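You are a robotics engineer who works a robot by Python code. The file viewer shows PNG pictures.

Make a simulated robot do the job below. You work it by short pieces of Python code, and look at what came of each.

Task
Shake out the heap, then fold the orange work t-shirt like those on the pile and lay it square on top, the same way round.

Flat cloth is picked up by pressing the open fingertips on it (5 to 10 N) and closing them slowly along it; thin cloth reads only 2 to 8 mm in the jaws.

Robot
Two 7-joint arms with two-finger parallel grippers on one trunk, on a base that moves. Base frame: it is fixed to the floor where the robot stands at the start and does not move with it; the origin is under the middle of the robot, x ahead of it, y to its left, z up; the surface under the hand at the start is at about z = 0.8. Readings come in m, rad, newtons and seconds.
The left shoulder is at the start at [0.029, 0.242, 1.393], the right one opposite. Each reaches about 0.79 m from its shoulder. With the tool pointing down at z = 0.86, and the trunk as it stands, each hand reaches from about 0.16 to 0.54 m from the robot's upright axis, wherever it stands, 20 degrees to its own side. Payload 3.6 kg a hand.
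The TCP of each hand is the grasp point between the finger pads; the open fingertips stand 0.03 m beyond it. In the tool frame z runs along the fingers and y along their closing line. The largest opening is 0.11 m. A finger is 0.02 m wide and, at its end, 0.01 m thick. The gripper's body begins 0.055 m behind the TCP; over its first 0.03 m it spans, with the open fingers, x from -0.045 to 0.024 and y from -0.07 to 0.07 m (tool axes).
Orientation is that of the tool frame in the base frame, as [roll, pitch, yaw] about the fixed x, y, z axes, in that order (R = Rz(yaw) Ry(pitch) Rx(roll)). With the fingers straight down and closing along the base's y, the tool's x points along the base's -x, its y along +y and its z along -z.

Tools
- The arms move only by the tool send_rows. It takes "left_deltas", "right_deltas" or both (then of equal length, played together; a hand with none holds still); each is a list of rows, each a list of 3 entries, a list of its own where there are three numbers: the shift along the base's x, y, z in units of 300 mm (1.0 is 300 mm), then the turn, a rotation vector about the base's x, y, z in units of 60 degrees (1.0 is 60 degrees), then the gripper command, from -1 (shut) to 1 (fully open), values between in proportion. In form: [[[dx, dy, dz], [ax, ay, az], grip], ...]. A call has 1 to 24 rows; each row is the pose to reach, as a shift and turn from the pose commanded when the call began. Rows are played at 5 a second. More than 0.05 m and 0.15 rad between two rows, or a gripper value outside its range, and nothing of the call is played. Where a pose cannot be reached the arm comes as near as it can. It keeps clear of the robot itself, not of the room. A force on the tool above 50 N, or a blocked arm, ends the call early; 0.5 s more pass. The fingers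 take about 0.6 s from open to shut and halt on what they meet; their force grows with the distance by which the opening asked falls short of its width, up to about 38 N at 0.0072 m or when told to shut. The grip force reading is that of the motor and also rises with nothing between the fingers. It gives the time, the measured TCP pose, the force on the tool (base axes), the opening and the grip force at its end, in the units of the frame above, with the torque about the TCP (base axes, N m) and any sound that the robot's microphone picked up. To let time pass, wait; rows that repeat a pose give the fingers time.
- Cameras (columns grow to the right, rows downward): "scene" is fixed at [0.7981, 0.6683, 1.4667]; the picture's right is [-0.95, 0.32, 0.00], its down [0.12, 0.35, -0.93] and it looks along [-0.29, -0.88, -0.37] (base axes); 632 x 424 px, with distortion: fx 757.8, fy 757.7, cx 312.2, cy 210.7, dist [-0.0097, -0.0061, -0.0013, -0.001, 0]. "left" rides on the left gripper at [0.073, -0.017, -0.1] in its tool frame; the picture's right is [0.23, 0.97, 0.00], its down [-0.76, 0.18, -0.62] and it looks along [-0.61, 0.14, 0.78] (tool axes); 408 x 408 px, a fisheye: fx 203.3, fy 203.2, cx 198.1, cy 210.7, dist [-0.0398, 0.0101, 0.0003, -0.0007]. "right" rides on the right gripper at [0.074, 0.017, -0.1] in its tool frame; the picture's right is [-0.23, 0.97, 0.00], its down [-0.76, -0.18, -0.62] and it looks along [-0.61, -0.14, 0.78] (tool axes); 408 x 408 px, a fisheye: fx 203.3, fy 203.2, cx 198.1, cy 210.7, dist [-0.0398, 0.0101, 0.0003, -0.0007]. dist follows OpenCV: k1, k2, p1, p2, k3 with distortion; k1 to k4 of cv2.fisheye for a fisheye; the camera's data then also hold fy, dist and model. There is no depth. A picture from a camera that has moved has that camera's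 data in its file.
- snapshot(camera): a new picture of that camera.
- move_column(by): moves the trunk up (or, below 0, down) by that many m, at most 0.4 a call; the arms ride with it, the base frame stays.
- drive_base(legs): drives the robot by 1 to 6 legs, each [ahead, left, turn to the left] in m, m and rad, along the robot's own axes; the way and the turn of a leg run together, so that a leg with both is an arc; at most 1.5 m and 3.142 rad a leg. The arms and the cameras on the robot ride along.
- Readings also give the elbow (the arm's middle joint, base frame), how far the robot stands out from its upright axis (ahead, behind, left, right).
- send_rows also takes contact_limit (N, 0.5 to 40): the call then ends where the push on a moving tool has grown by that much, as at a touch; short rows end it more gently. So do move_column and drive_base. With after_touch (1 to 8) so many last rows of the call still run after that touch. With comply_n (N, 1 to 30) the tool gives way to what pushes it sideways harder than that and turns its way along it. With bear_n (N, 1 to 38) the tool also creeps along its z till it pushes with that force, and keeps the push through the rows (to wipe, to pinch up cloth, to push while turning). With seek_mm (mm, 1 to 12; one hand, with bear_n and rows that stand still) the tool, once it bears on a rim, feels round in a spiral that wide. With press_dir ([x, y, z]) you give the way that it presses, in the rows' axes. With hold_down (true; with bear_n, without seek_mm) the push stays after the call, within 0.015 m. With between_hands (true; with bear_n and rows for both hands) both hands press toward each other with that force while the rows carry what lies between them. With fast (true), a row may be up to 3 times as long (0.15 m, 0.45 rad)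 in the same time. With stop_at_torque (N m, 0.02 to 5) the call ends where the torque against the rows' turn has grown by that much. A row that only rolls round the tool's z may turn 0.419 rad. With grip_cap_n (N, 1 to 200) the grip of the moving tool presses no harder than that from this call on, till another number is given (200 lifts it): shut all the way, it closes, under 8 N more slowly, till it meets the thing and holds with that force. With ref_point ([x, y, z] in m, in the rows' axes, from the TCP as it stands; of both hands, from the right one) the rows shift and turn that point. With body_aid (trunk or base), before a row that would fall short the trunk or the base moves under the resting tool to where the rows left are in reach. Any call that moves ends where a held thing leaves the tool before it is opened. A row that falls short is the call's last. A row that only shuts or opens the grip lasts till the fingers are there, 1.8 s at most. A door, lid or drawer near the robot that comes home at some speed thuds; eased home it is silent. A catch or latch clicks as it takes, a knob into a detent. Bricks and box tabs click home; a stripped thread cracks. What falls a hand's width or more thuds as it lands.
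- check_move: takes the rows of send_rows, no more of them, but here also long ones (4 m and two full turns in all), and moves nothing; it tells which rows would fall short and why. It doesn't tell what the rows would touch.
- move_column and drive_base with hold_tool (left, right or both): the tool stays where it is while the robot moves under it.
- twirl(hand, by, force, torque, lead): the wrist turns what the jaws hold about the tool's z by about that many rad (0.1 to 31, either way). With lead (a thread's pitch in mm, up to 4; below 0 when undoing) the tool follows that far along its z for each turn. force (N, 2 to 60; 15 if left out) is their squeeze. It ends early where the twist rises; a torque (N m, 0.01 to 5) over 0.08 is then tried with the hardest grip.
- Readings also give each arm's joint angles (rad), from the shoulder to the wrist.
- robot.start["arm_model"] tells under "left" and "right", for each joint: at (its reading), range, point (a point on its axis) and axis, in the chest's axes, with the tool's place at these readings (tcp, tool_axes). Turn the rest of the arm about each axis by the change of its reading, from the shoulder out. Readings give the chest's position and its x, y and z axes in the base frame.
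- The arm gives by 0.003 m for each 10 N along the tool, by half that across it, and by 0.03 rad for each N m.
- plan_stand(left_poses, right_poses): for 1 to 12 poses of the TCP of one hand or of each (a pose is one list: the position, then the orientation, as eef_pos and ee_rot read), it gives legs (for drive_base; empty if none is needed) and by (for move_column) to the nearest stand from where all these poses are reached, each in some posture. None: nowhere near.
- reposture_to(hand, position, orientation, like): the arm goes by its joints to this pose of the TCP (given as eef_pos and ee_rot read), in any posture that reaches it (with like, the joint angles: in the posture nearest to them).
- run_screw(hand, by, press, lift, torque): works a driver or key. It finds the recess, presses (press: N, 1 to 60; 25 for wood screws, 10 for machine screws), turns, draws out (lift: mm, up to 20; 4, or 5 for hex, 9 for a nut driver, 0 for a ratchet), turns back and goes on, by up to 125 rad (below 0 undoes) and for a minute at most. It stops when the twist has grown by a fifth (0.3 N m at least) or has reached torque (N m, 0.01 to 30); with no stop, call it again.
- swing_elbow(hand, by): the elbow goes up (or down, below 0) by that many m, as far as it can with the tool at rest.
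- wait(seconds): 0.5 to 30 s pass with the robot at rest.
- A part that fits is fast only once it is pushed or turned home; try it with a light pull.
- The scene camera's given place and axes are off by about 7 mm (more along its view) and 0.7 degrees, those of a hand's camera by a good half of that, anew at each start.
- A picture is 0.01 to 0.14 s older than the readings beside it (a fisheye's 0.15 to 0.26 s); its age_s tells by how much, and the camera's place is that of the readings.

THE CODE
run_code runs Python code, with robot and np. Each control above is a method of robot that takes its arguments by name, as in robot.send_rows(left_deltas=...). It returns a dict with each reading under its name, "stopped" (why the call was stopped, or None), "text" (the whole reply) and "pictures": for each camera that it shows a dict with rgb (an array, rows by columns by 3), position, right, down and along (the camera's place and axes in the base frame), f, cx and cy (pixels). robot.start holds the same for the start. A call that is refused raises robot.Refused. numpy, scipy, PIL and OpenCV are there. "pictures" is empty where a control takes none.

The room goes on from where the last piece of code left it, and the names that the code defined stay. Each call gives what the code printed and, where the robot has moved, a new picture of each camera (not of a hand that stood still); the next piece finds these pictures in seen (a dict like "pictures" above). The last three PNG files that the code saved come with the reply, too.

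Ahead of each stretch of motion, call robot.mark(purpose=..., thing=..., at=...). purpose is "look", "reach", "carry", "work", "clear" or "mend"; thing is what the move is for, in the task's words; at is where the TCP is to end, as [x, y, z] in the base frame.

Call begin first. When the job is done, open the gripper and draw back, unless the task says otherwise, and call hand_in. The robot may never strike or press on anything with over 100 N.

Request:
begin()

```text
The code runs in /workdir/runs/start0.
clock: 0.0
left_eef_pos: [0.3462, -0.0573, 1.1442]
left_ee_rot: [3.141, 0.007, -3.142]
left_force: [0.0, 0.0, 0.0]
left_wrist_torque: [0.0, 0.0, 0.0]
left_gripper_width: 0.1102
left_finger_force: 0.2
left_joint angles: [1.358, 0.063, -1.517, 1.71, 2.0, -2.012, 2.302]
left_elbow: [0.334, 0.232, 1.3209]
right_eef_pos: [0.395, -0.4092, 1.1387]
right_ee_rot: [3.135, 0.0, -3.135]
right_force: [0.0, 0.0, 0.0]
right_wrist_torque: [0.0, 0.0, 0.0]
right_gripper_width: 0.1102
right_finger_force: 0.1
right_joint angles: [0.927, -0.309, 0.976, 1.854, 0.955, 2.751, 0.73]
right_elbow: [0.2781, -0.1701, 1.2172]
trunk travel left (down, up): [-0.507, 0.256]
robot x, y, heading: [0.0018, 0.0012, -0.004]
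stands out: [0.45, 0.29, 0.3, 0.48]
chest position: [0.0097, -0.0004, 1.3937]
chest axes: [[0.9997, 0.0, -0.026], [0.0, 1.0, 0.0001], [0.026, -0.0001, 0.9997]]
at 0 s; pictures: scene, right, left
```

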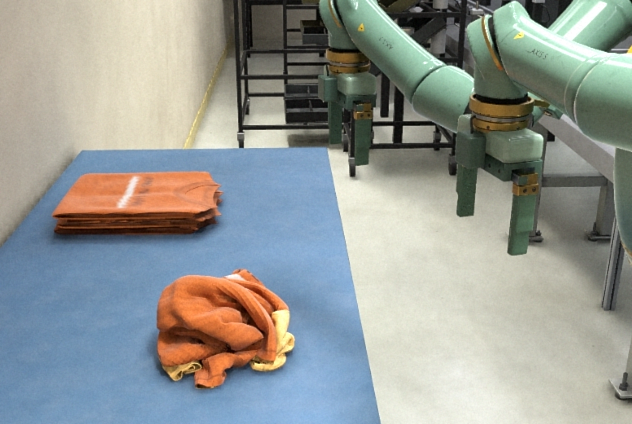

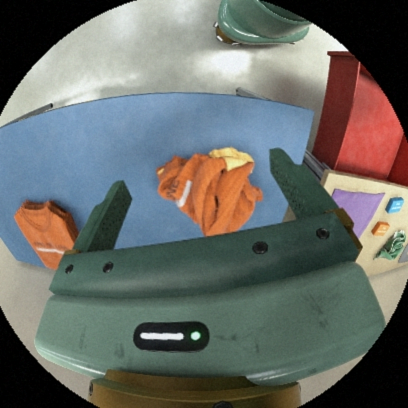

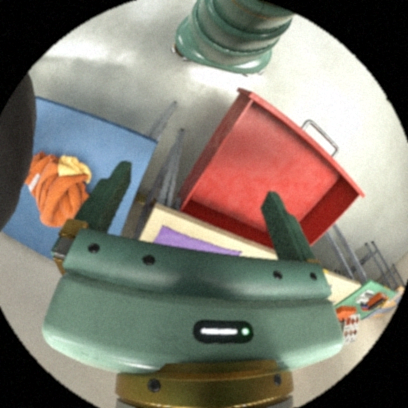

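```python
import cv2, numpy as np
from PIL import Image
P=robot.start['pictures']
for k,v in P.items():
    print(k,{a:(b if a!='rgb' else b.shape) for a,b in v.items()})
    Image.fromarray(v['rgb']).resize((v['rgb'].shape[1]*3,v['rgb'].shape[0]*3),Image.BICUBIC).save(f'{k}0.png')
print(robot.start.keys())
print(robot.start['arm_model'])
print([m for m in dir(robot) if not m.startswith('_')])
```

```text
scene {'position': array([0.7981, 0.6683, 1.4667]), 'right': array([-0.9489,  0.3155,  0.    ]), 'down': array([ 0.1161,  0.3492, -0.9298]), 'along': array([-0.2933, -0.8824, -0.368 ]), 'f': 757.8, 'cx': 312.2, 'cy': 210.7, 'fy': 757.7, 'dist': array([-0.0097, -0.0061, -0.0013, -0.001 ,  0.    ]), 'model': 'radial', 'age_s': 0.097, 'rgb': (424, 632, 3)}
right {'position': array([ 0.3201, -0.392 ,  1.2385]), 'right': array([0.221 , 0.9753, 0.0048]), 'down': array([ 0.7625, -0.1759,  0.6226]), 'along': array([ 0.608 , -0.134 , -0.7825]), 'f': 203.3, 'cx': 198.1, 'cy': 210.7, 'fy': 203.2, 'dist': array([-0.0398,  0.0101,  0.0003, -0.0007]), 'model': 'fisheye', 'age_s': 0.187, 'rgb': (408, 408, 3)}
left {'position': array([ 0.2736, -0.0749,  1.2426]), 'right': array([-0.2278,  0.9737, -0.0036]), 'down': array([0.7572, 0.1795, 0.6281]), 'along': array([ 0.6123,  0.1403, -0.7782]), 'f': 203.3, 'cx': 198.1, 'cy': 210.7, 'fy': 203.2, 'dist': array([-0.0398,  0.0101,  0.0003, -0.0007]), 'model': 'fisheye', 'age_s': 0.175, 'rgb': (408, 408, 3)}
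dict_keys(['stopped', 'text', 'clock', 'left_eef_pos', 'left_ee_rot', 'left_force', 'left_wrist_torque', 'left_gripper_width', 'left_finger_force', 'left_joint angles', 'left_elbow', 'right_eef_pos', 'right_ee_rot', 'right_force', 'right_wrist_torque', 'right_gripper_width', 'right_finger_force', 'right_joint angles', 'right_elbow', 'trunk travel left (down, up)', 'robot x, y, heading', 'stands out', 'chest position', 'chest axes', 'pictures', 'arm_model'])
{'left': {'at': [1.35769, 0.06231, -1.51669, 1.71042, 2.00067, -2.01219, 2.30209], 'range': [[-1.15192, 2.96706], [-0.40143, 2.56563], [-2.56563, 2.56563], [0.03491, 2.51327], [-2.86234, 2.86234], [-2.86234, 2.86234], [-3.00197, 3.00197]], 'point': [[0.0194, 0.1738, 0.0002], [0.0194, 0.2419, 0.0002], [0.1107, 0.2477, -0.0195], [0.3259, 0.2322, -0.0644], [0.3484, 0.1382, -0.0639], [0.3358, -0.0568, -0.0505], [0.3376, -0.0568, -0.1054]], 'axis': [[0.0, -1.0, 0.0001], [0.2111, 0.0001, 0.9775], [-0.9756, -0.0622, 0.2107], [-0.2075, -0.0541, -0.9767], [0.0643, 0.9956, -0.0688], [-0.6613, 0.5781, 0.478], [-0.0333, 0.0008, 0.9994]], 'slides': [False, False, False, False, False, False, False], 'tcp': [0.3421, -0.0569, -0.2404], 'tool_axes': [[-0.9995, -0.0008, -0.0332], [-0.0007, 1.0, -0.0008], [0.0333, -0.0008, -0.9994]]}, 'right': {'at': [0.92677, -0.30892, 0.97494, 1.85424, 0.9547, 2.75029, 0.73007], 'range': [[-1.15192, 2.96706], [-0.40143, 2.56563], [-2.56563, 2.56563], [0.03491, 2.51327], [-2.86234, 2.86234], [-2.86234, 2.86234], [-3.00197, 3.00197]], 'point': [[0.0194, -0.1735, 0.0003], [0.0194, -0.2416, 0.0003], [0.0907, -0.2131, -0.0532], [0.2729, -0.1697, -0.1694], [0.3265, -0.2452, -0.1419], [0.386, -0.4101, -0.0545], [0.3875, -0.4098, -0.1095]], 'axis': [[0.0, -1.0, 0.0001], [-0.6, -0.0001, -0.8], [0.7621, 0.3039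, -0.5717], [-0.3602, -0.5348, -0.7644], [0.3035, -0.842, 0.4461], [0.595, -0.6383, -0.4884], [0.0268, 0.0062, -0.9996]], 'slides': [False, False, False, False, False, False, False], 'tcp': [0.3911, -0.409, -0.2444], 'tool_axes': [[-0.9996, -0.0064, -0.0268], [-0.0066, 1.0, 0.0061], [0.0268, 0.0062, -0.9996]]}}
['Refused', 'start']
at 0 s; pictures: scene0.png, right0.png, left0.png
```

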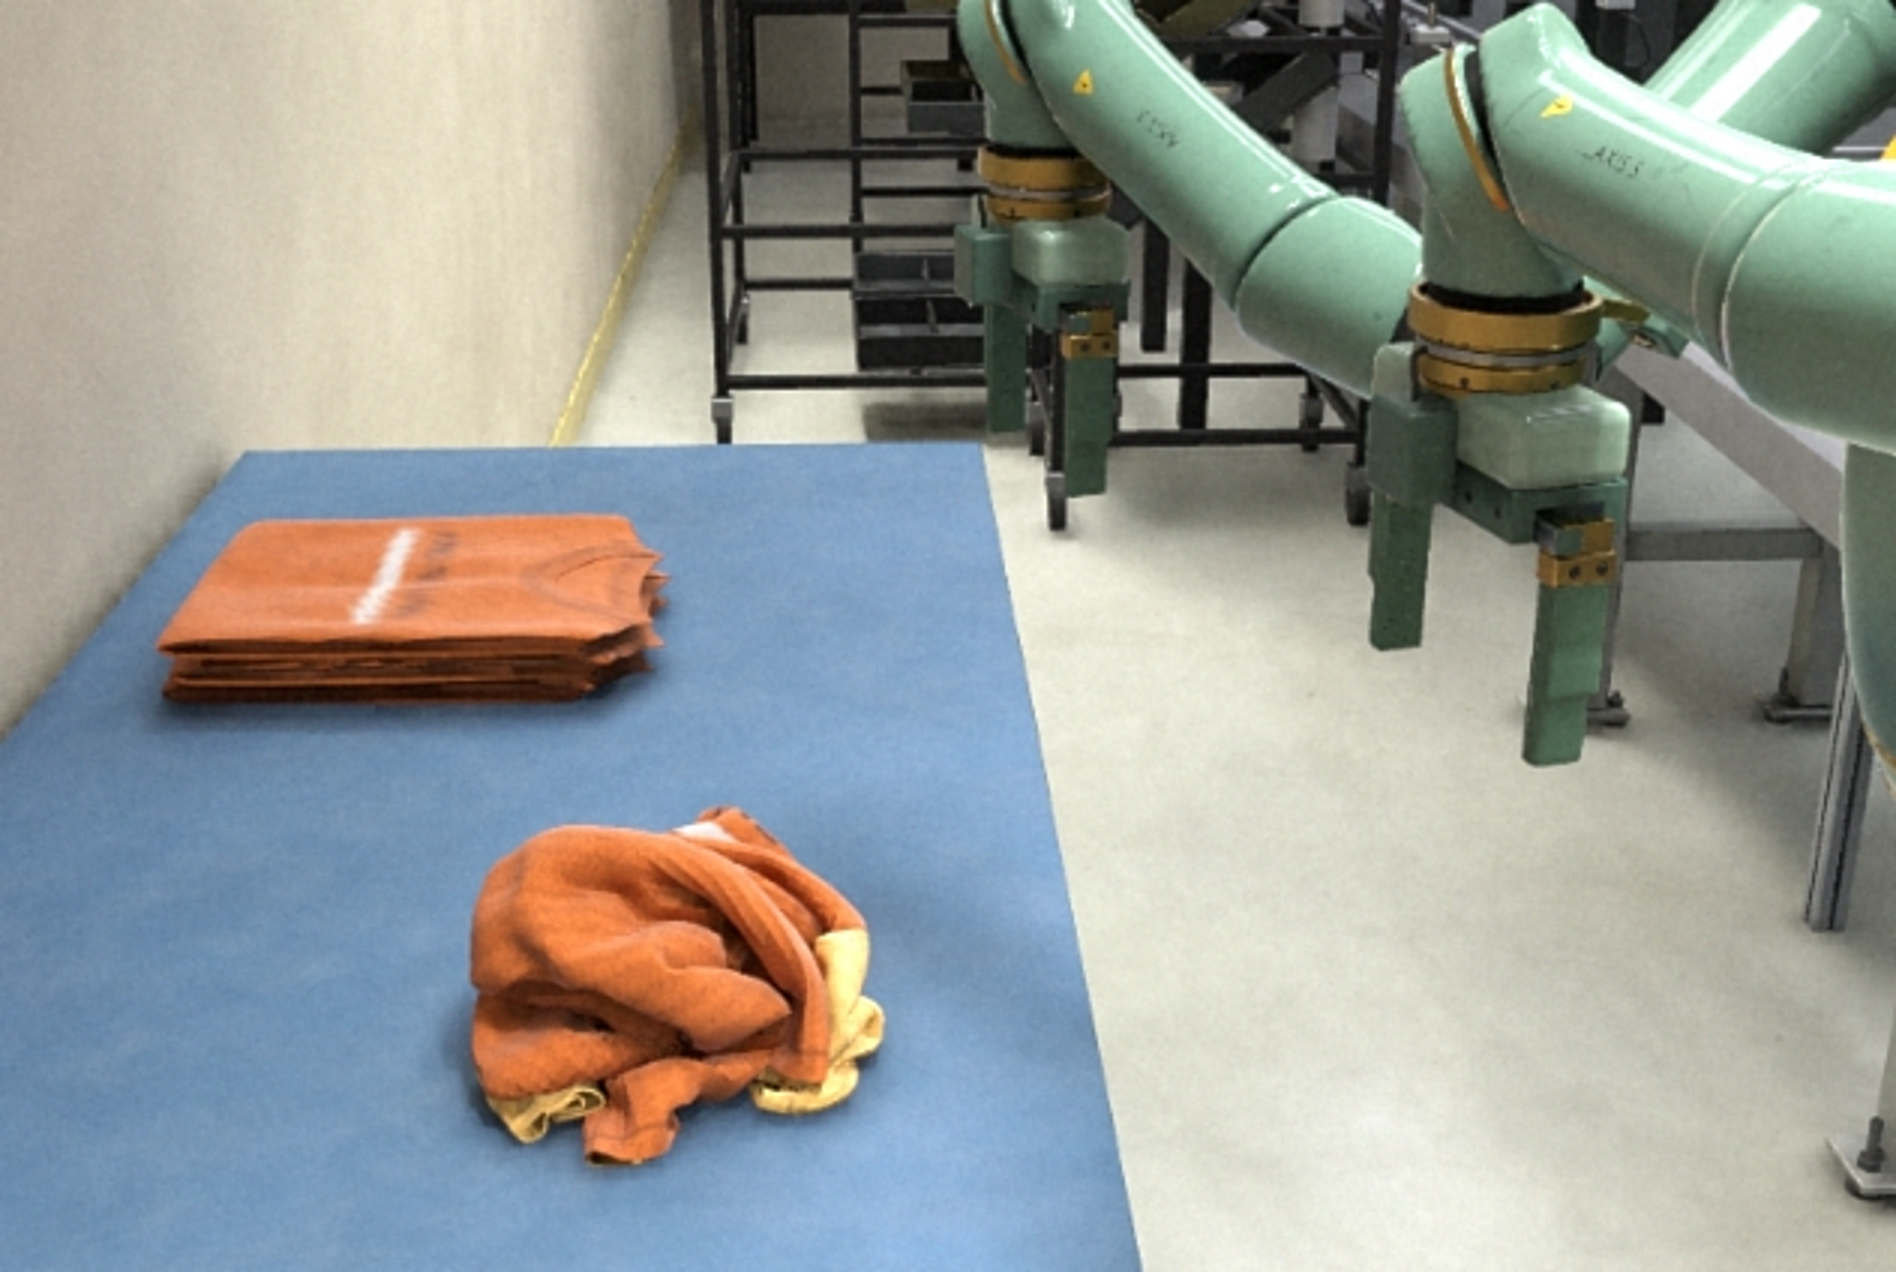

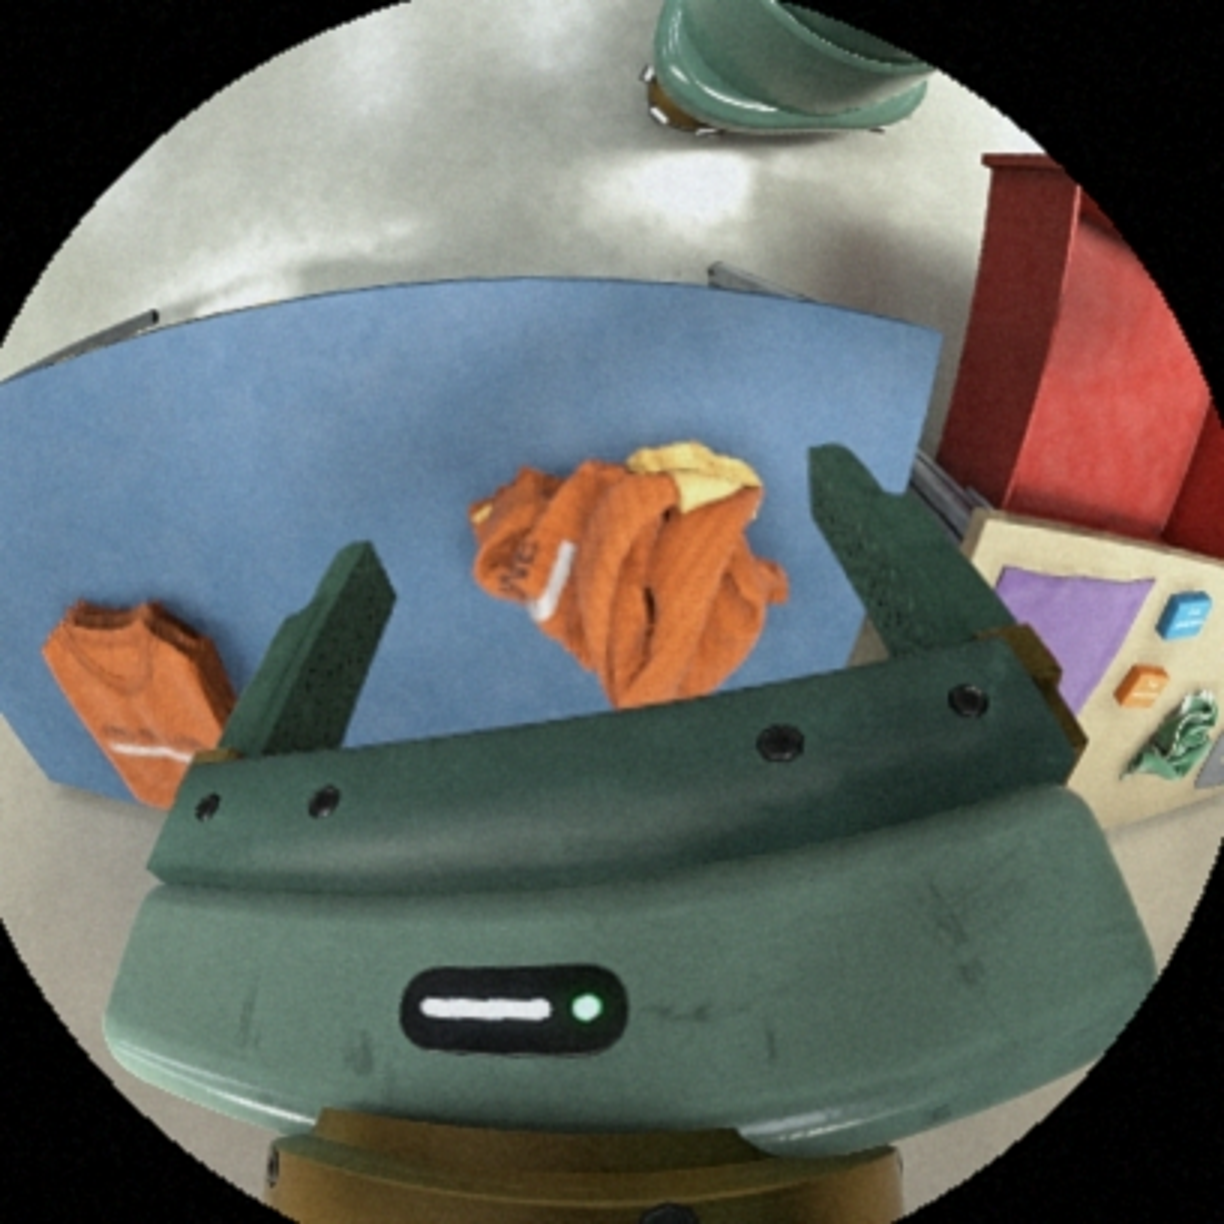

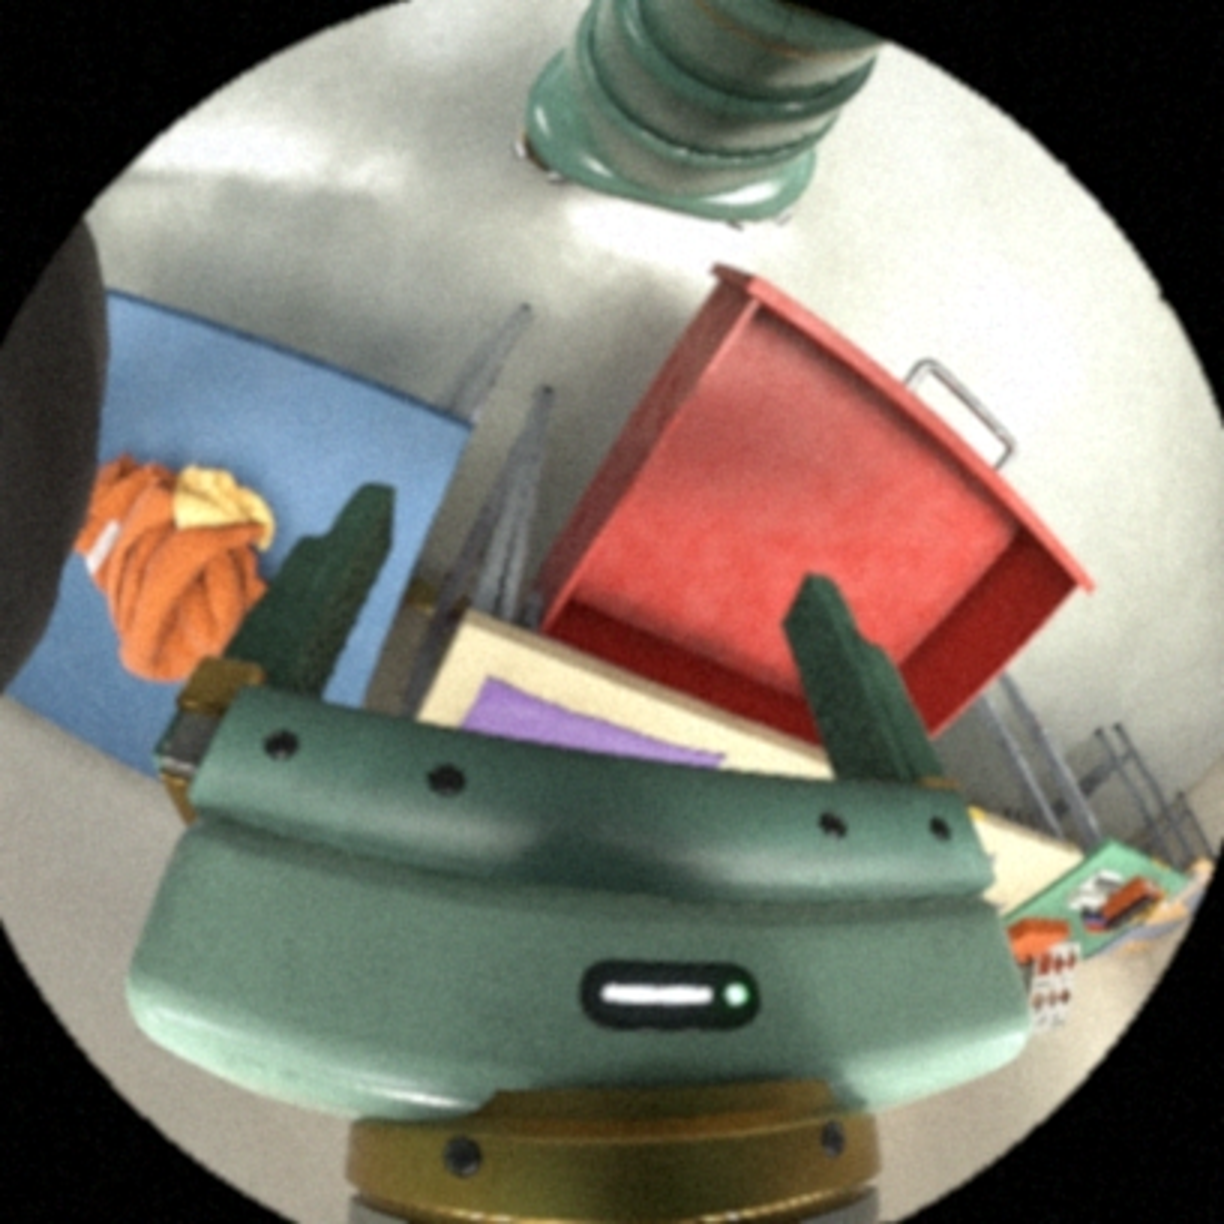

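```python
from scipy.spatial.transform import Rotation as Rot
def Kof(c): return np.array([[c['f'],0,c['cx']],[0,c.get('fy',c['f']),c['cy']],[0,0,1.]])
def Rof(c): return np.array([c['right'],c['down'],c['along']])
def proj(c,X):
    X=np.atleast_2d(np.asarray(X,float)); Xc=(X-c['position'])@Rof(c).T
    if c['model']=='fisheye':
        r=np.hypot(Xc[:,0],Xc[:,1]); th=np.arctan2(r,Xc[:,2]); k=c['dist']
        td=th*(1+k[0]*th**2+k[1]*th**4+k[2]*th**6+k[3]*th**8)
        s=td/np.maximum(r,1e-9)
        uv=np.stack([c['f']*Xc[:,0]*s+c['cx'],c['fy']*Xc[:,1]*s+c['cy']],1)
        uv[th>1.35]=-1e4
        return uv
    x=Xc[:,0]/Xc[:,2]; y=Xc[:,1]/Xc[:,2]; k1,k2,p1,p2,k3=c['dist']; r2=x*x+y*y
    g=1+k1*r2+k2*r2**2+k3*r2**3
    xd=x*g+2*p1*x*y+p2*(r2+2*x*x); yd=y*g+p1*(r2+2*y*y)+2*p2*x*y
    uv=np.stack([c['f']*xd+c['cx'],c['fy']*yd+c['cy']],1); uv[(Xc[:,2]<0.01)|(r2>1)]=-1e4
    return uv
def ray(c,u,v):
    if c['model']=='fisheye':
        x=(u-c['cx'])/c['f']; y=(v-c['cy'])/c['fy']; td=np.hypot(x,y); th=td; k=c['dist']
        for _ in range(20): th=td/(1+k[0]*th**2+k[1]*th**4+k[2]*th**6+k[3]*th**8)
        d=np.array([np.sin(th)*x/max(td,1e-9),np.sin(th)*y/max(td,1e-9),np.cos(th)])
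    else:
        p=cv2.undistortPoints(np.array([[[u,v]]],float),Kof(c),np.array(c['dist'],float))[0,0]
        d=np.array([p[0],p[1],1.]); d/=np.linalg.norm(d)
    return Rof(c).T@d
def hit(c,u,v,z):
    d=ray(c,u,v); return c['position']+d*(z-c['position'][2])/d[2]
def tri(*obs):
    A=np.zeros((3,3)); b=np.zeros(3)
    for c,u,v in obs:
        d=ray(c,u,v); M=np.eye(3)-np.outer(d,d); A+=M; b+=M@c['position']
    X=np.linalg.solve(A,b)
    return X,[float(np.linalg.norm(np.cross(X-c['position'],ray(c,u,v)))) for c,u,v in obs]
def ortho(c,z,xr=(0.2,1.4),yr=(-1.4,0.3),res=0.0015,grid=0.1):
    # picture up = +x, picture left = +y
    xs=np.arange(xr[1],xr[0],-res); ys=np.arange(yr[1],yr[0],-res)
    Xg,Yg=np.meshgrid(xs,ys,indexing='ij')
    uv=proj(c,np.stack([Xg.ravel(),Yg.ravel(),np.full(Xg.size,z)],1)).astype(np.float32)
    im=cv2.remap(c['rgb'],uv[:,0].reshape(Xg.shape),uv[:,1].reshape(Xg.shape),cv2.INTER_CUBIC)
    im=np.ascontiguousarray(im)
    if grid:
        ov=im.copy()
        for x in np.arange(np.ceil(xr[0]/grid)*grid,xr[1],grid):
            r=int(round((xr[1]-x)/res)); cv2.line(ov,(0,r),(im.shape[1],r),(255,255,255),1); cv2.putText(im,f'{x:.2f}',(2,r-2),0,0.45,(255,255,0),1); cv2.putText(ov,f'{x:.2f}',(2,r-2),0,0.45,(255,255,0),1)
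        for y in np.arange(np.ceil(yr[0]/grid)*grid,yr[1],grid):
            q=int(round((yr[1]-y)/res)); cv2.line(ov,(q,0),(q,im.shape[0]),(255,255,255),1); cv2.putText(im,f'{y:.2f}',(q+2,12),0,0.45,(255,255,0),1); cv2.putText(ov,f'{y:.2f}',(q+2,12),0,0.45,(255,255,0),1)
        im=cv2.addWeighted(im,0.7,ov,0.3,0)
    return im
def save(im,name): Image.fromarray(im).save(name)
def crop(c,box,s=5,name=None):
    u0,v0,u1,v1=box
    im=cv2.resize(c['rgb'][v0:v1,u0:u1],None,fx=s,fy=s,interpolation=cv2.INTER_CUBIC)
    if name: save(im,name)
    return im
def px(u,s=3): return (u+0.5)/s-0.5
S0,R0,L0=P['scene'],P['right'],P['left']
print('near-left corner',tri((R0,px(941),px(330)),(L0,px(472),px(428))))
print('far right back corner',tri((R0,px(50),px(780)),(S0,px(246),px(451))))
print('yellow pt',tri((R0,px(682),px(512)),(L0,px(177),px(525)),(S0,px(817),px(936))))
print('pile neck',tri((R0,px(43),px(650)),(S0,px(622),px(514))))
for z in (0.78,0.8):
  print(z,[hit(S0,px(u),px(v),z).round(3) for u,v in [(246,451),(983,443),(1141,1270),(0,742)]])
save(ortho(S0,0.8),'o1.png'); save(ortho(R0,0.8),'o2.png'); save(ortho(L0,0.8,yr=(-0.9,0.8)),'o3.png')
```

```text
near-left corner (array([ 0.43400581, -0.13437985,  0.80456469]), [0.009890800833527164, 0.009891587005226174])
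far right back corner (array([ 0.76765727, -1.55553173,  0.81384387]), [0.0038598097172904845, 0.0038527867536522643])
yellow pt (array([ 0.52410238, -0.37104472,  0.86910169]), [0.0066602738878028, 0.009257687222702364, 0.003522443390447293])
pile neck (array([ 0.48538292, -1.09487603,  0.86978633]), [0.0008615794610382406, 0.0008439501206301167])
0.78 [array([ 0.765, -1.685,  0.78 ]), array([ 0.036, -1.473,  0.78 ]), array([ 0.421, -0.157,  0.78 ]), array([ 0.971, -0.988,  0.78 ])]
0.8 [array([ 0.766, -1.617,  0.8  ]), array([ 0.059, -1.411,  0.8  ]), array([ 0.432, -0.133,  0.8  ]), array([ 0.966, -0.94 ,  0.8  ])]
at 0 s; pictures: o1.png, o2.png, o3.png
```

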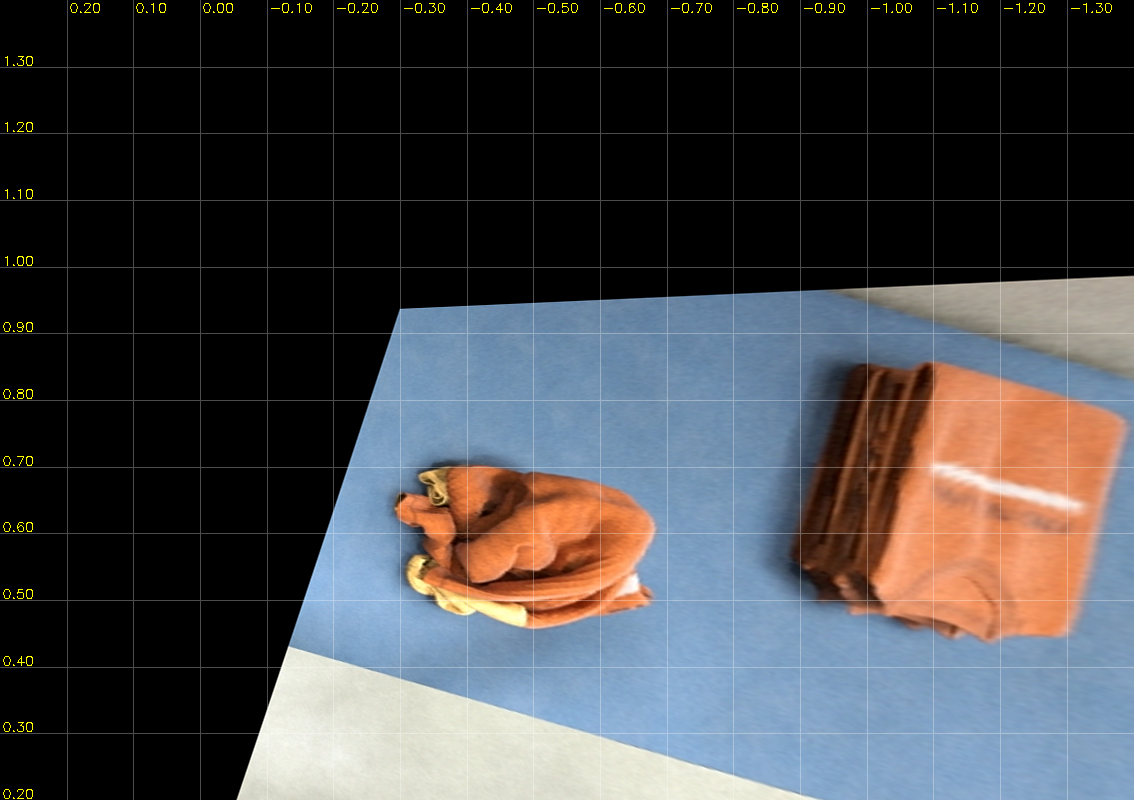

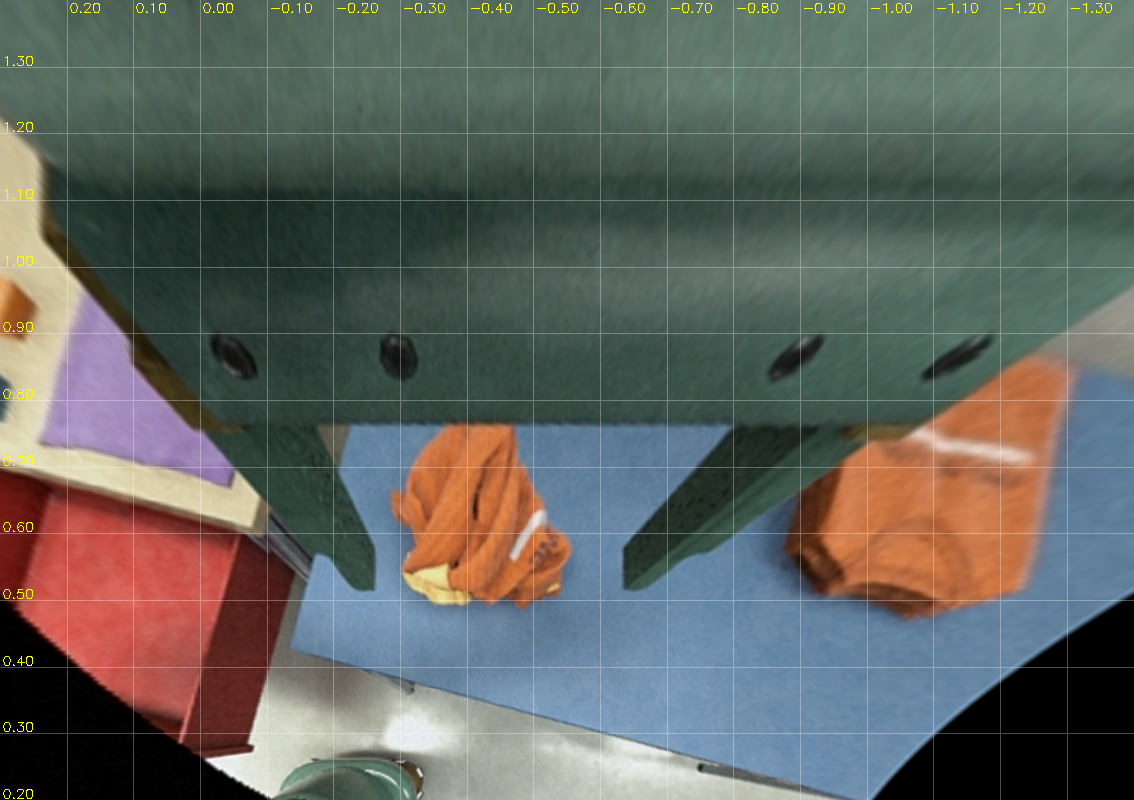

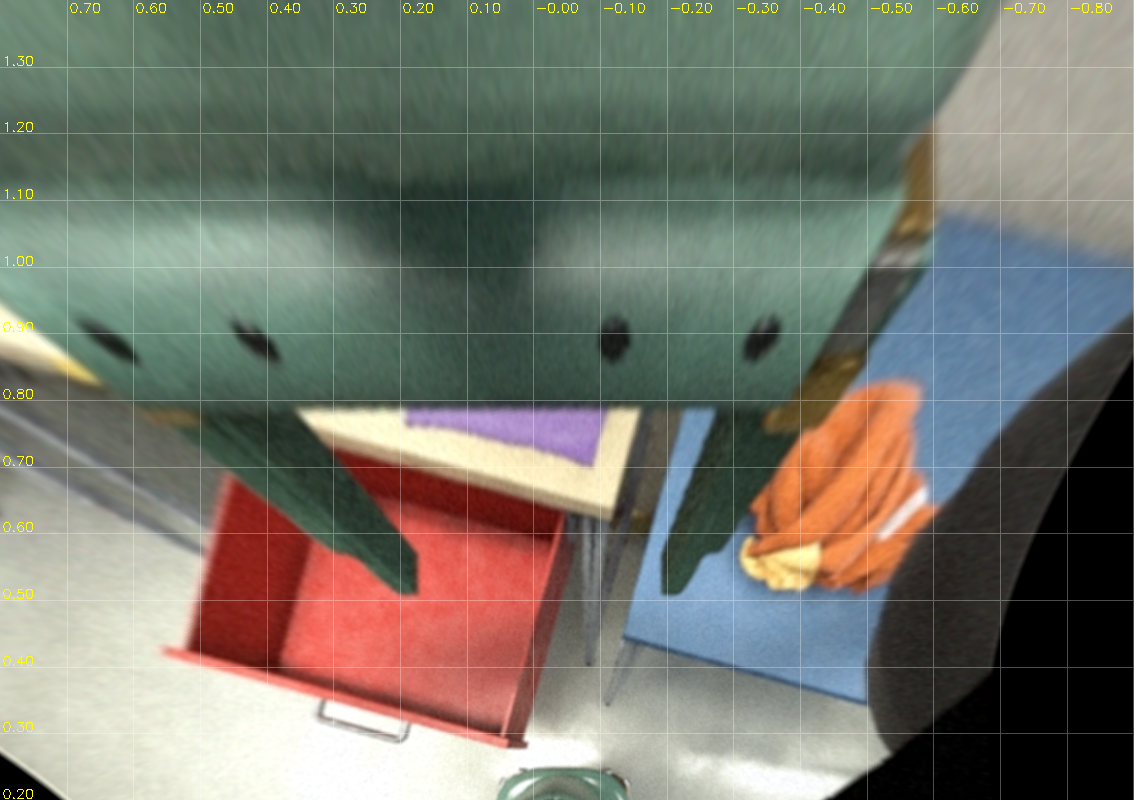

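```python
def snap(cam,n=6):
    ims=[]
    for i in range(n):
        c=robot.snapshot(camera=cam)['pictures'][cam]; ims.append(c['rgb'].astype(np.float32))
    c=dict(c); c['rgb']=np.clip(np.mean(ims,0)+0.5,0,255).astype(np.uint8); c['sd']=float(np.std(ims,0).mean())
    return c
S0=snap('scene'); R0=snap('right'); L0=snap('left')
print(S0['sd'],R0['sd'],L0['sd'])
crop(S0,(140,255,310,400),8,'a.png'); crop(S0,(40,160,240,245),8,'b.png')
a=crop(R0,(145,135,275,245),7); b=crop(L0,(10,135,140,245),7)
save(np.hstack([a,b]),'c.png')
r=robot.snapshot(camera='scene'); print(r['text'])
```

```text
1.8874435424804688 3.80993390083313 6.019680023193359
taken
at 0 s; pictures: a.png, b.png, c.png
```

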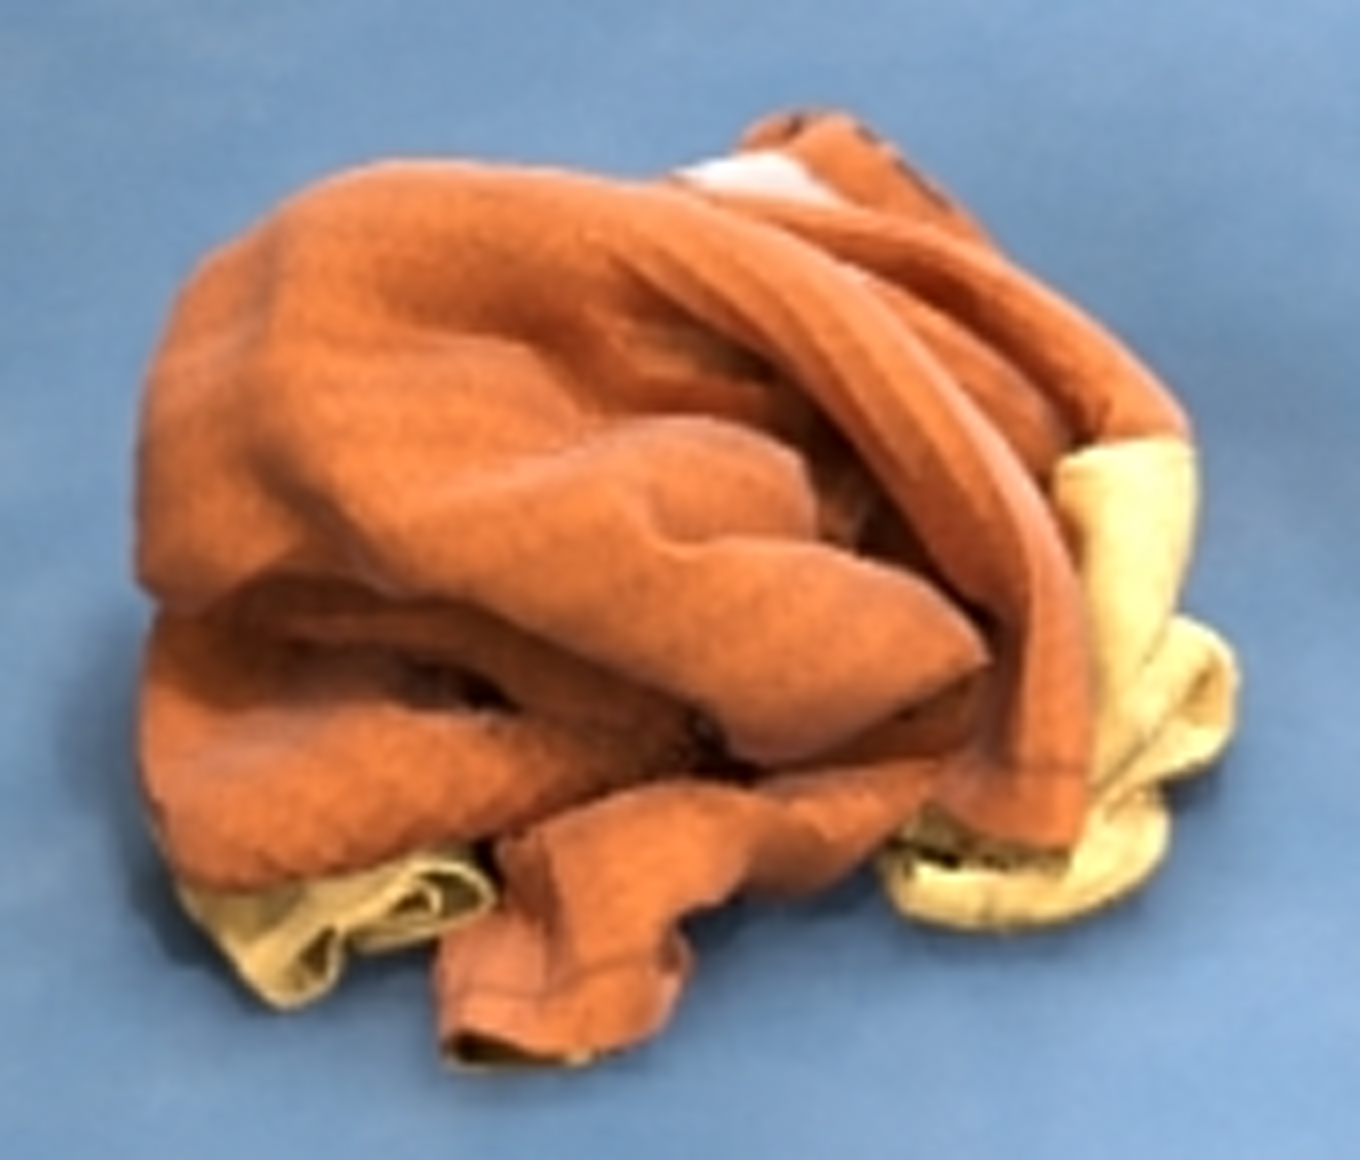

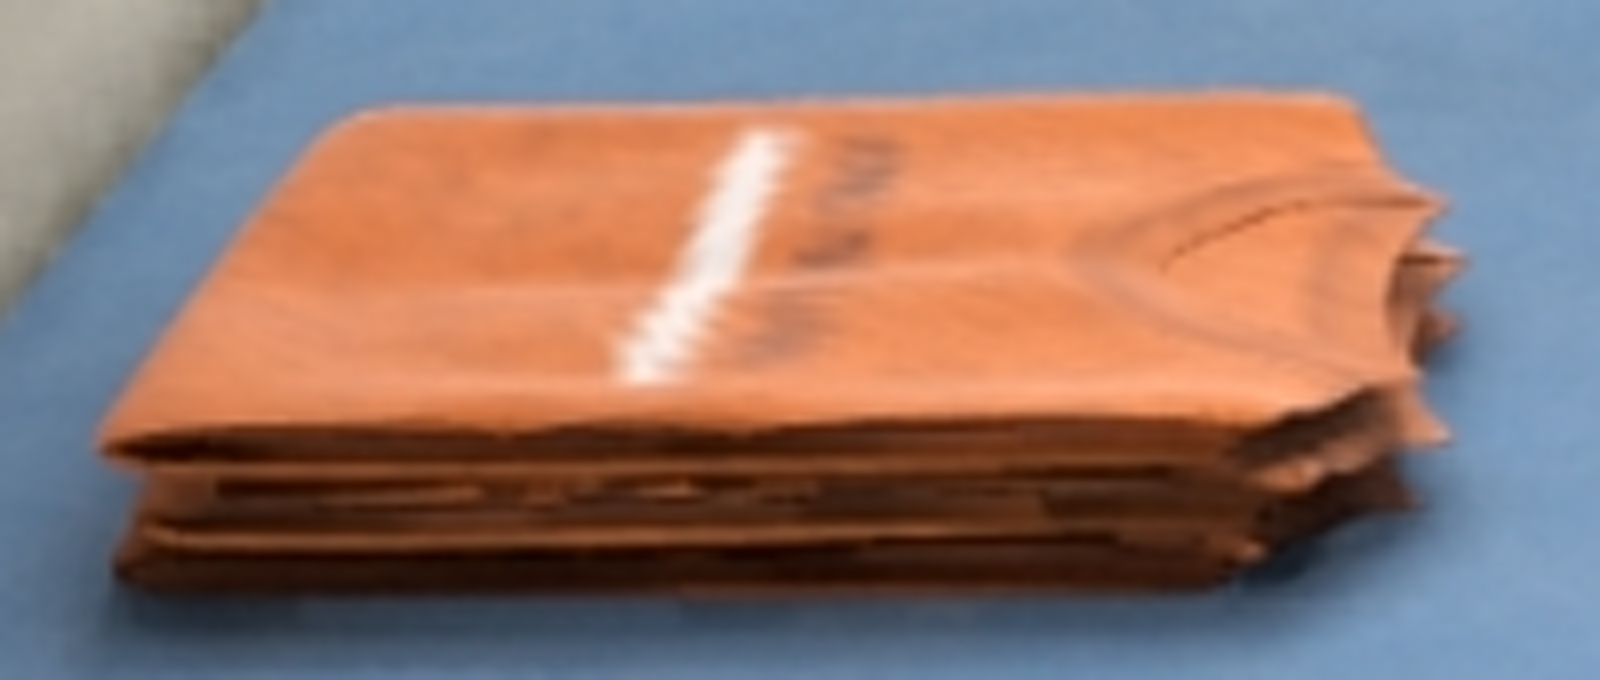

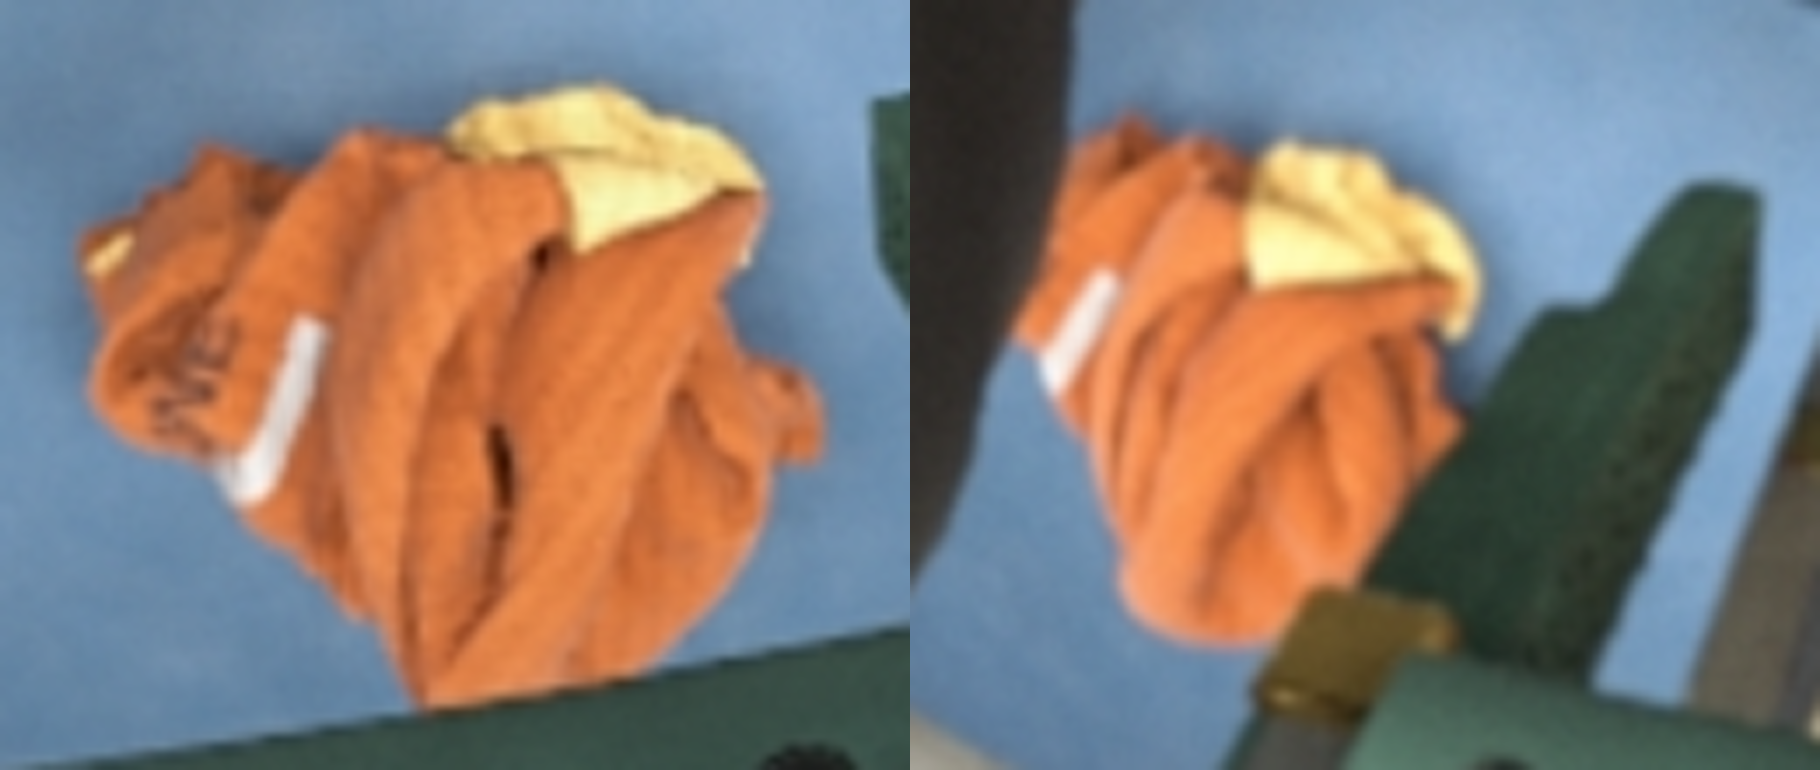

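```python
p0=hit(S0,px(1141),px(1270),0.8); p1=hit(S0,px(983),px(443),0.8)
print('edge scene',np.degrees(np.arctan2(*(p0-p1)[[0,1]])))
pr=[hit(R0,px(u),px(v),0.8) for u,v in [(941,330),(760,293),(560,278),(300,297),(100,343),(0,384)]]
print(np.round(pr,3)); 
pl=[hit(L0,px(u),px(v),0.8) for u,v in [(472,428),(300,355),(110,295),(365,705)]]
print(np.round(pl,3))
TH=np.radians(-16.2); O=np.array([0.432,-0.134,0.])
A=np.array([np.cos(TH),np.sin(TH),0]); B=np.array([-np.sin(TH),np.cos(TH),0]); Z=np.array([0,0,1.])
RT=np.array([A,B,Z]).T
def toT(X): return (np.asarray(X)-O)@RT
def toW(t): return np.asarray(t,float)@RT.T+O
print('R edge',toT(pr).round(3)); print('L edge',toT(pl).round(3))
print('legs',toT(hit(R0,px(714),px(268),0)).round(3),toT(hit(R0,px(155),px(316),0)).round(3),toT(hit(L0,px(527),px(308),0)).round(3),toT(hit(L0,px(548),px(390),0)).round(3))
print('wall',toT(hit(S0,px(575),px(443),0)).round(3),toT(hit(S0,px(690),px(140),0)).round(3))
print('drawer corner',toT(tri((R0,px(985),px(158)),(L0,px(715),px(266)))[0]).round(3))
print('other table',toT(tri((R0,px(978),px(510)),(L0,px(470),px(617)))[0]).round(3))
print('base pts',[hit(L0,px(u),px(v),0.1).round(3) for u,v in [(528,130),(560,175),(660,205),(760,220),(810,170)]])
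for z in (0.865,0.875): print('pile top',z,toT([hit(S0,40+px(u,8),160+px(v,8),z) for u,v in [(100,445),(360,110),(1345,97),(1445,205),(1415,378),(1245,430)]]).round(3))
print('pile bottom',toT([hit(S0,40+px(u,8),160+px(v,8),0.8) for u,v in [(120,590),(1220,585),(1420,505)]]).round(3))
print('back edge',toT([hit(S0,px(u),px(v),0.8) for u,v in [(246,451),(0,742)]]).round(3))
print('scene cam',toT(S0['position']))
for x in (0.55,0.6,0.65,0.7,0.8):
    print(x,robot.plan_stand(left_poses=[[x,0.2,0.83,np.pi,0,np.pi]],right_poses=[[x,-0.2,0.83,np.pi,0,np.pi]]))
```

```text
edge scene 16.269302766744666
[[ 0.425 -0.135  0.8  ]
 [ 0.386 -0.285  0.8  ]
 [ 0.35  -0.422  0.8  ]
 [ 0.299 -0.611  0.8  ]
 [ 0.239 -0.825  0.8  ]
 [ 0.195 -1.002  0.8  ]]
[[ 0.446 -0.134  0.8  ]
 [ 0.403 -0.283  0.8  ]
 [ 0.35  -0.494  0.8  ]
 [ 0.78  -0.219  0.8  ]]
R edge [[-0.006 -0.003  0.8  ]
 [-0.002 -0.158  0.8  ]
 [ 0.002 -0.299  0.8  ]
 [ 0.005 -0.495  0.8  ]
 [ 0.007 -0.717  0.8  ]
 [ 0.014 -0.9    0.8  ]]
L edge [[ 0.014  0.004  0.8  ]
 [ 0.014 -0.151  0.8  ]
 [ 0.021 -0.369  0.8  ]
 [ 0.358  0.015  0.8  ]]
legs [ 0.021 -0.036  0.   ] [ 0.055 -1.304  0.   ] [ 0.05  -0.025  0.   ] [0.19  0.096 0.   ]
wall [ 0.747 -4.008  0.   ] [ 0.747 -8.057  0.   ]
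drawer corner [-0.202  0.121  0.645]
other table [0.14  0.065 0.84 ]
base pts [array([ 0.111, -0.237,  0.1  ]), array([ 0.19 , -0.162,  0.1  ]), array([0.206, 0.022, 0.1  ]), array([0.176, 0.202, 0.1  ]), array([0.041, 0.263, 0.1  ])]
pile top 0.865 [[ 0.623 -0.641  0.865]
 [ 0.621 -0.918  0.865]
 [ 0.319 -0.919  0.865]
 [ 0.28  -0.818  0.865]
 [ 0.278 -0.678  0.865]
 [ 0.32  -0.641  0.865]]
pile top 0.875 [[ 0.615 -0.616  0.875]
 [ 0.612 -0.888  0.875]
 [ 0.315 -0.889  0.875]
 [ 0.278 -0.79   0.875]
 [ 0.275 -0.652  0.875]
 [ 0.317 -0.616  0.875]]
pile bottom [[ 0.641 -0.695  0.8  ]
 [ 0.336 -0.688  0.8  ]
 [ 0.285 -0.744  0.8  ]]
back edge [[ 0.735 -1.33   0.8  ]
 [ 0.738 -0.625  0.8  ]]
scene cam [0.12772895 0.87258227 1.4667    ]
0.55 {'stopped': None, 'text': 'legs: []\nby: -0.3', 'legs': [], 'by': -0.3, 'pictures': {}}
0.6 {'stopped': None, 'text': 'legs: []\nby: -0.4', 'legs': [], 'by': -0.4, 'pictures': {}}
0.65 {'stopped': None, 'text': 'legs: [[0.075, 0.0, 0.0]]\nby: -0.3', 'legs': [[0.075, 0.0, 0.0]], 'by': -0.3, 'pictures': {}}
0.7 {'stopped': None, 'text': 'legs: [[0.15, -0.075, 0.0]]\nby: -0.3', 'legs': [[0.15, -0.075, 0.0]], 'by': -0.3, 'pictures': {}}
0.8 {'stopped': None, 'text': 'legs: [[0.15, -0.15, 0.0]]\nby: -0.4', 'legs': [[0.15, -0.15, 0.0]], 'by': -0.4, 'pictures': {}}
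at 0 s; pictures: scene
```

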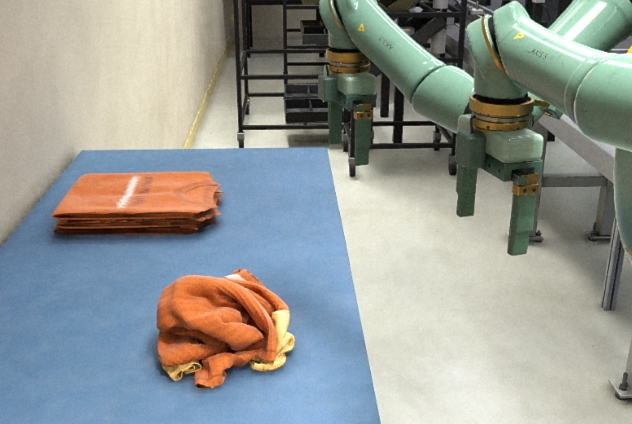

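```python
def axdist(c,u,v):
    d=ray(c,u,v); p=c['position']; t=-(p[:2]@d[:2])/(d[:2]@d[:2]); X=p+t*d
    return np.round([np.hypot(*X[:2]),*X],3)
for u,v in [(592,3),(575,45),(535,85),(528,120),(878,48),(860,95),(820,145),(812,180)]: print('L',axdist(L0,px(u),px(v)))
for u,v in [(665,3),(652,50),(780,5),(930,70),(925,100)]: print('R',axdist(R0,px(u),px(v)))
print(proj(S0,[[0.334,0.232,1.3209],[0.3462,-0.0573,1.1442],[0.3462,-0.0573+0.06,1.1142],[0.395,-0.4092+0.06,1.1087],[0,0,1.0],[0.2,0,1.0]])*3)
save(np.hstack([crop(L0,(150,0,320,100),5),crop(R0,(180,0,350,100),5)]),'a.png')
```

```text
L [ 0.14   0.035 -0.136  0.643]
L [ 0.16   0.053 -0.152  0.53 ]
L [ 0.214  0.118 -0.178  0.553]
L [ 0.239  0.161 -0.177  0.54 ]
L [0.096 0.055 0.079 0.799]
L [0.126 0.084 0.094 0.744]
L [0.16  0.121 0.104 0.646]
L [0.193 0.165 0.102 0.661]
R [ 0.201 -0.092 -0.179  0.179]
R [ 0.194 -0.092 -0.171 -0.138]
R [ 0.045 -0.032 -0.032  0.302]
R [0.145 0.133 0.056 0.534]
R [0.181 0.172 0.057 0.504]
[[2128.44344848  352.879668  ]
 [1445.72768591  616.70618985]
 [1521.17050816  746.41948456]
 [1058.3534917   494.95678324]
 [2177.54274635  876.32470276]
 [1799.25864243  948.84504626]]
at 0 s; pictures: a.png
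```

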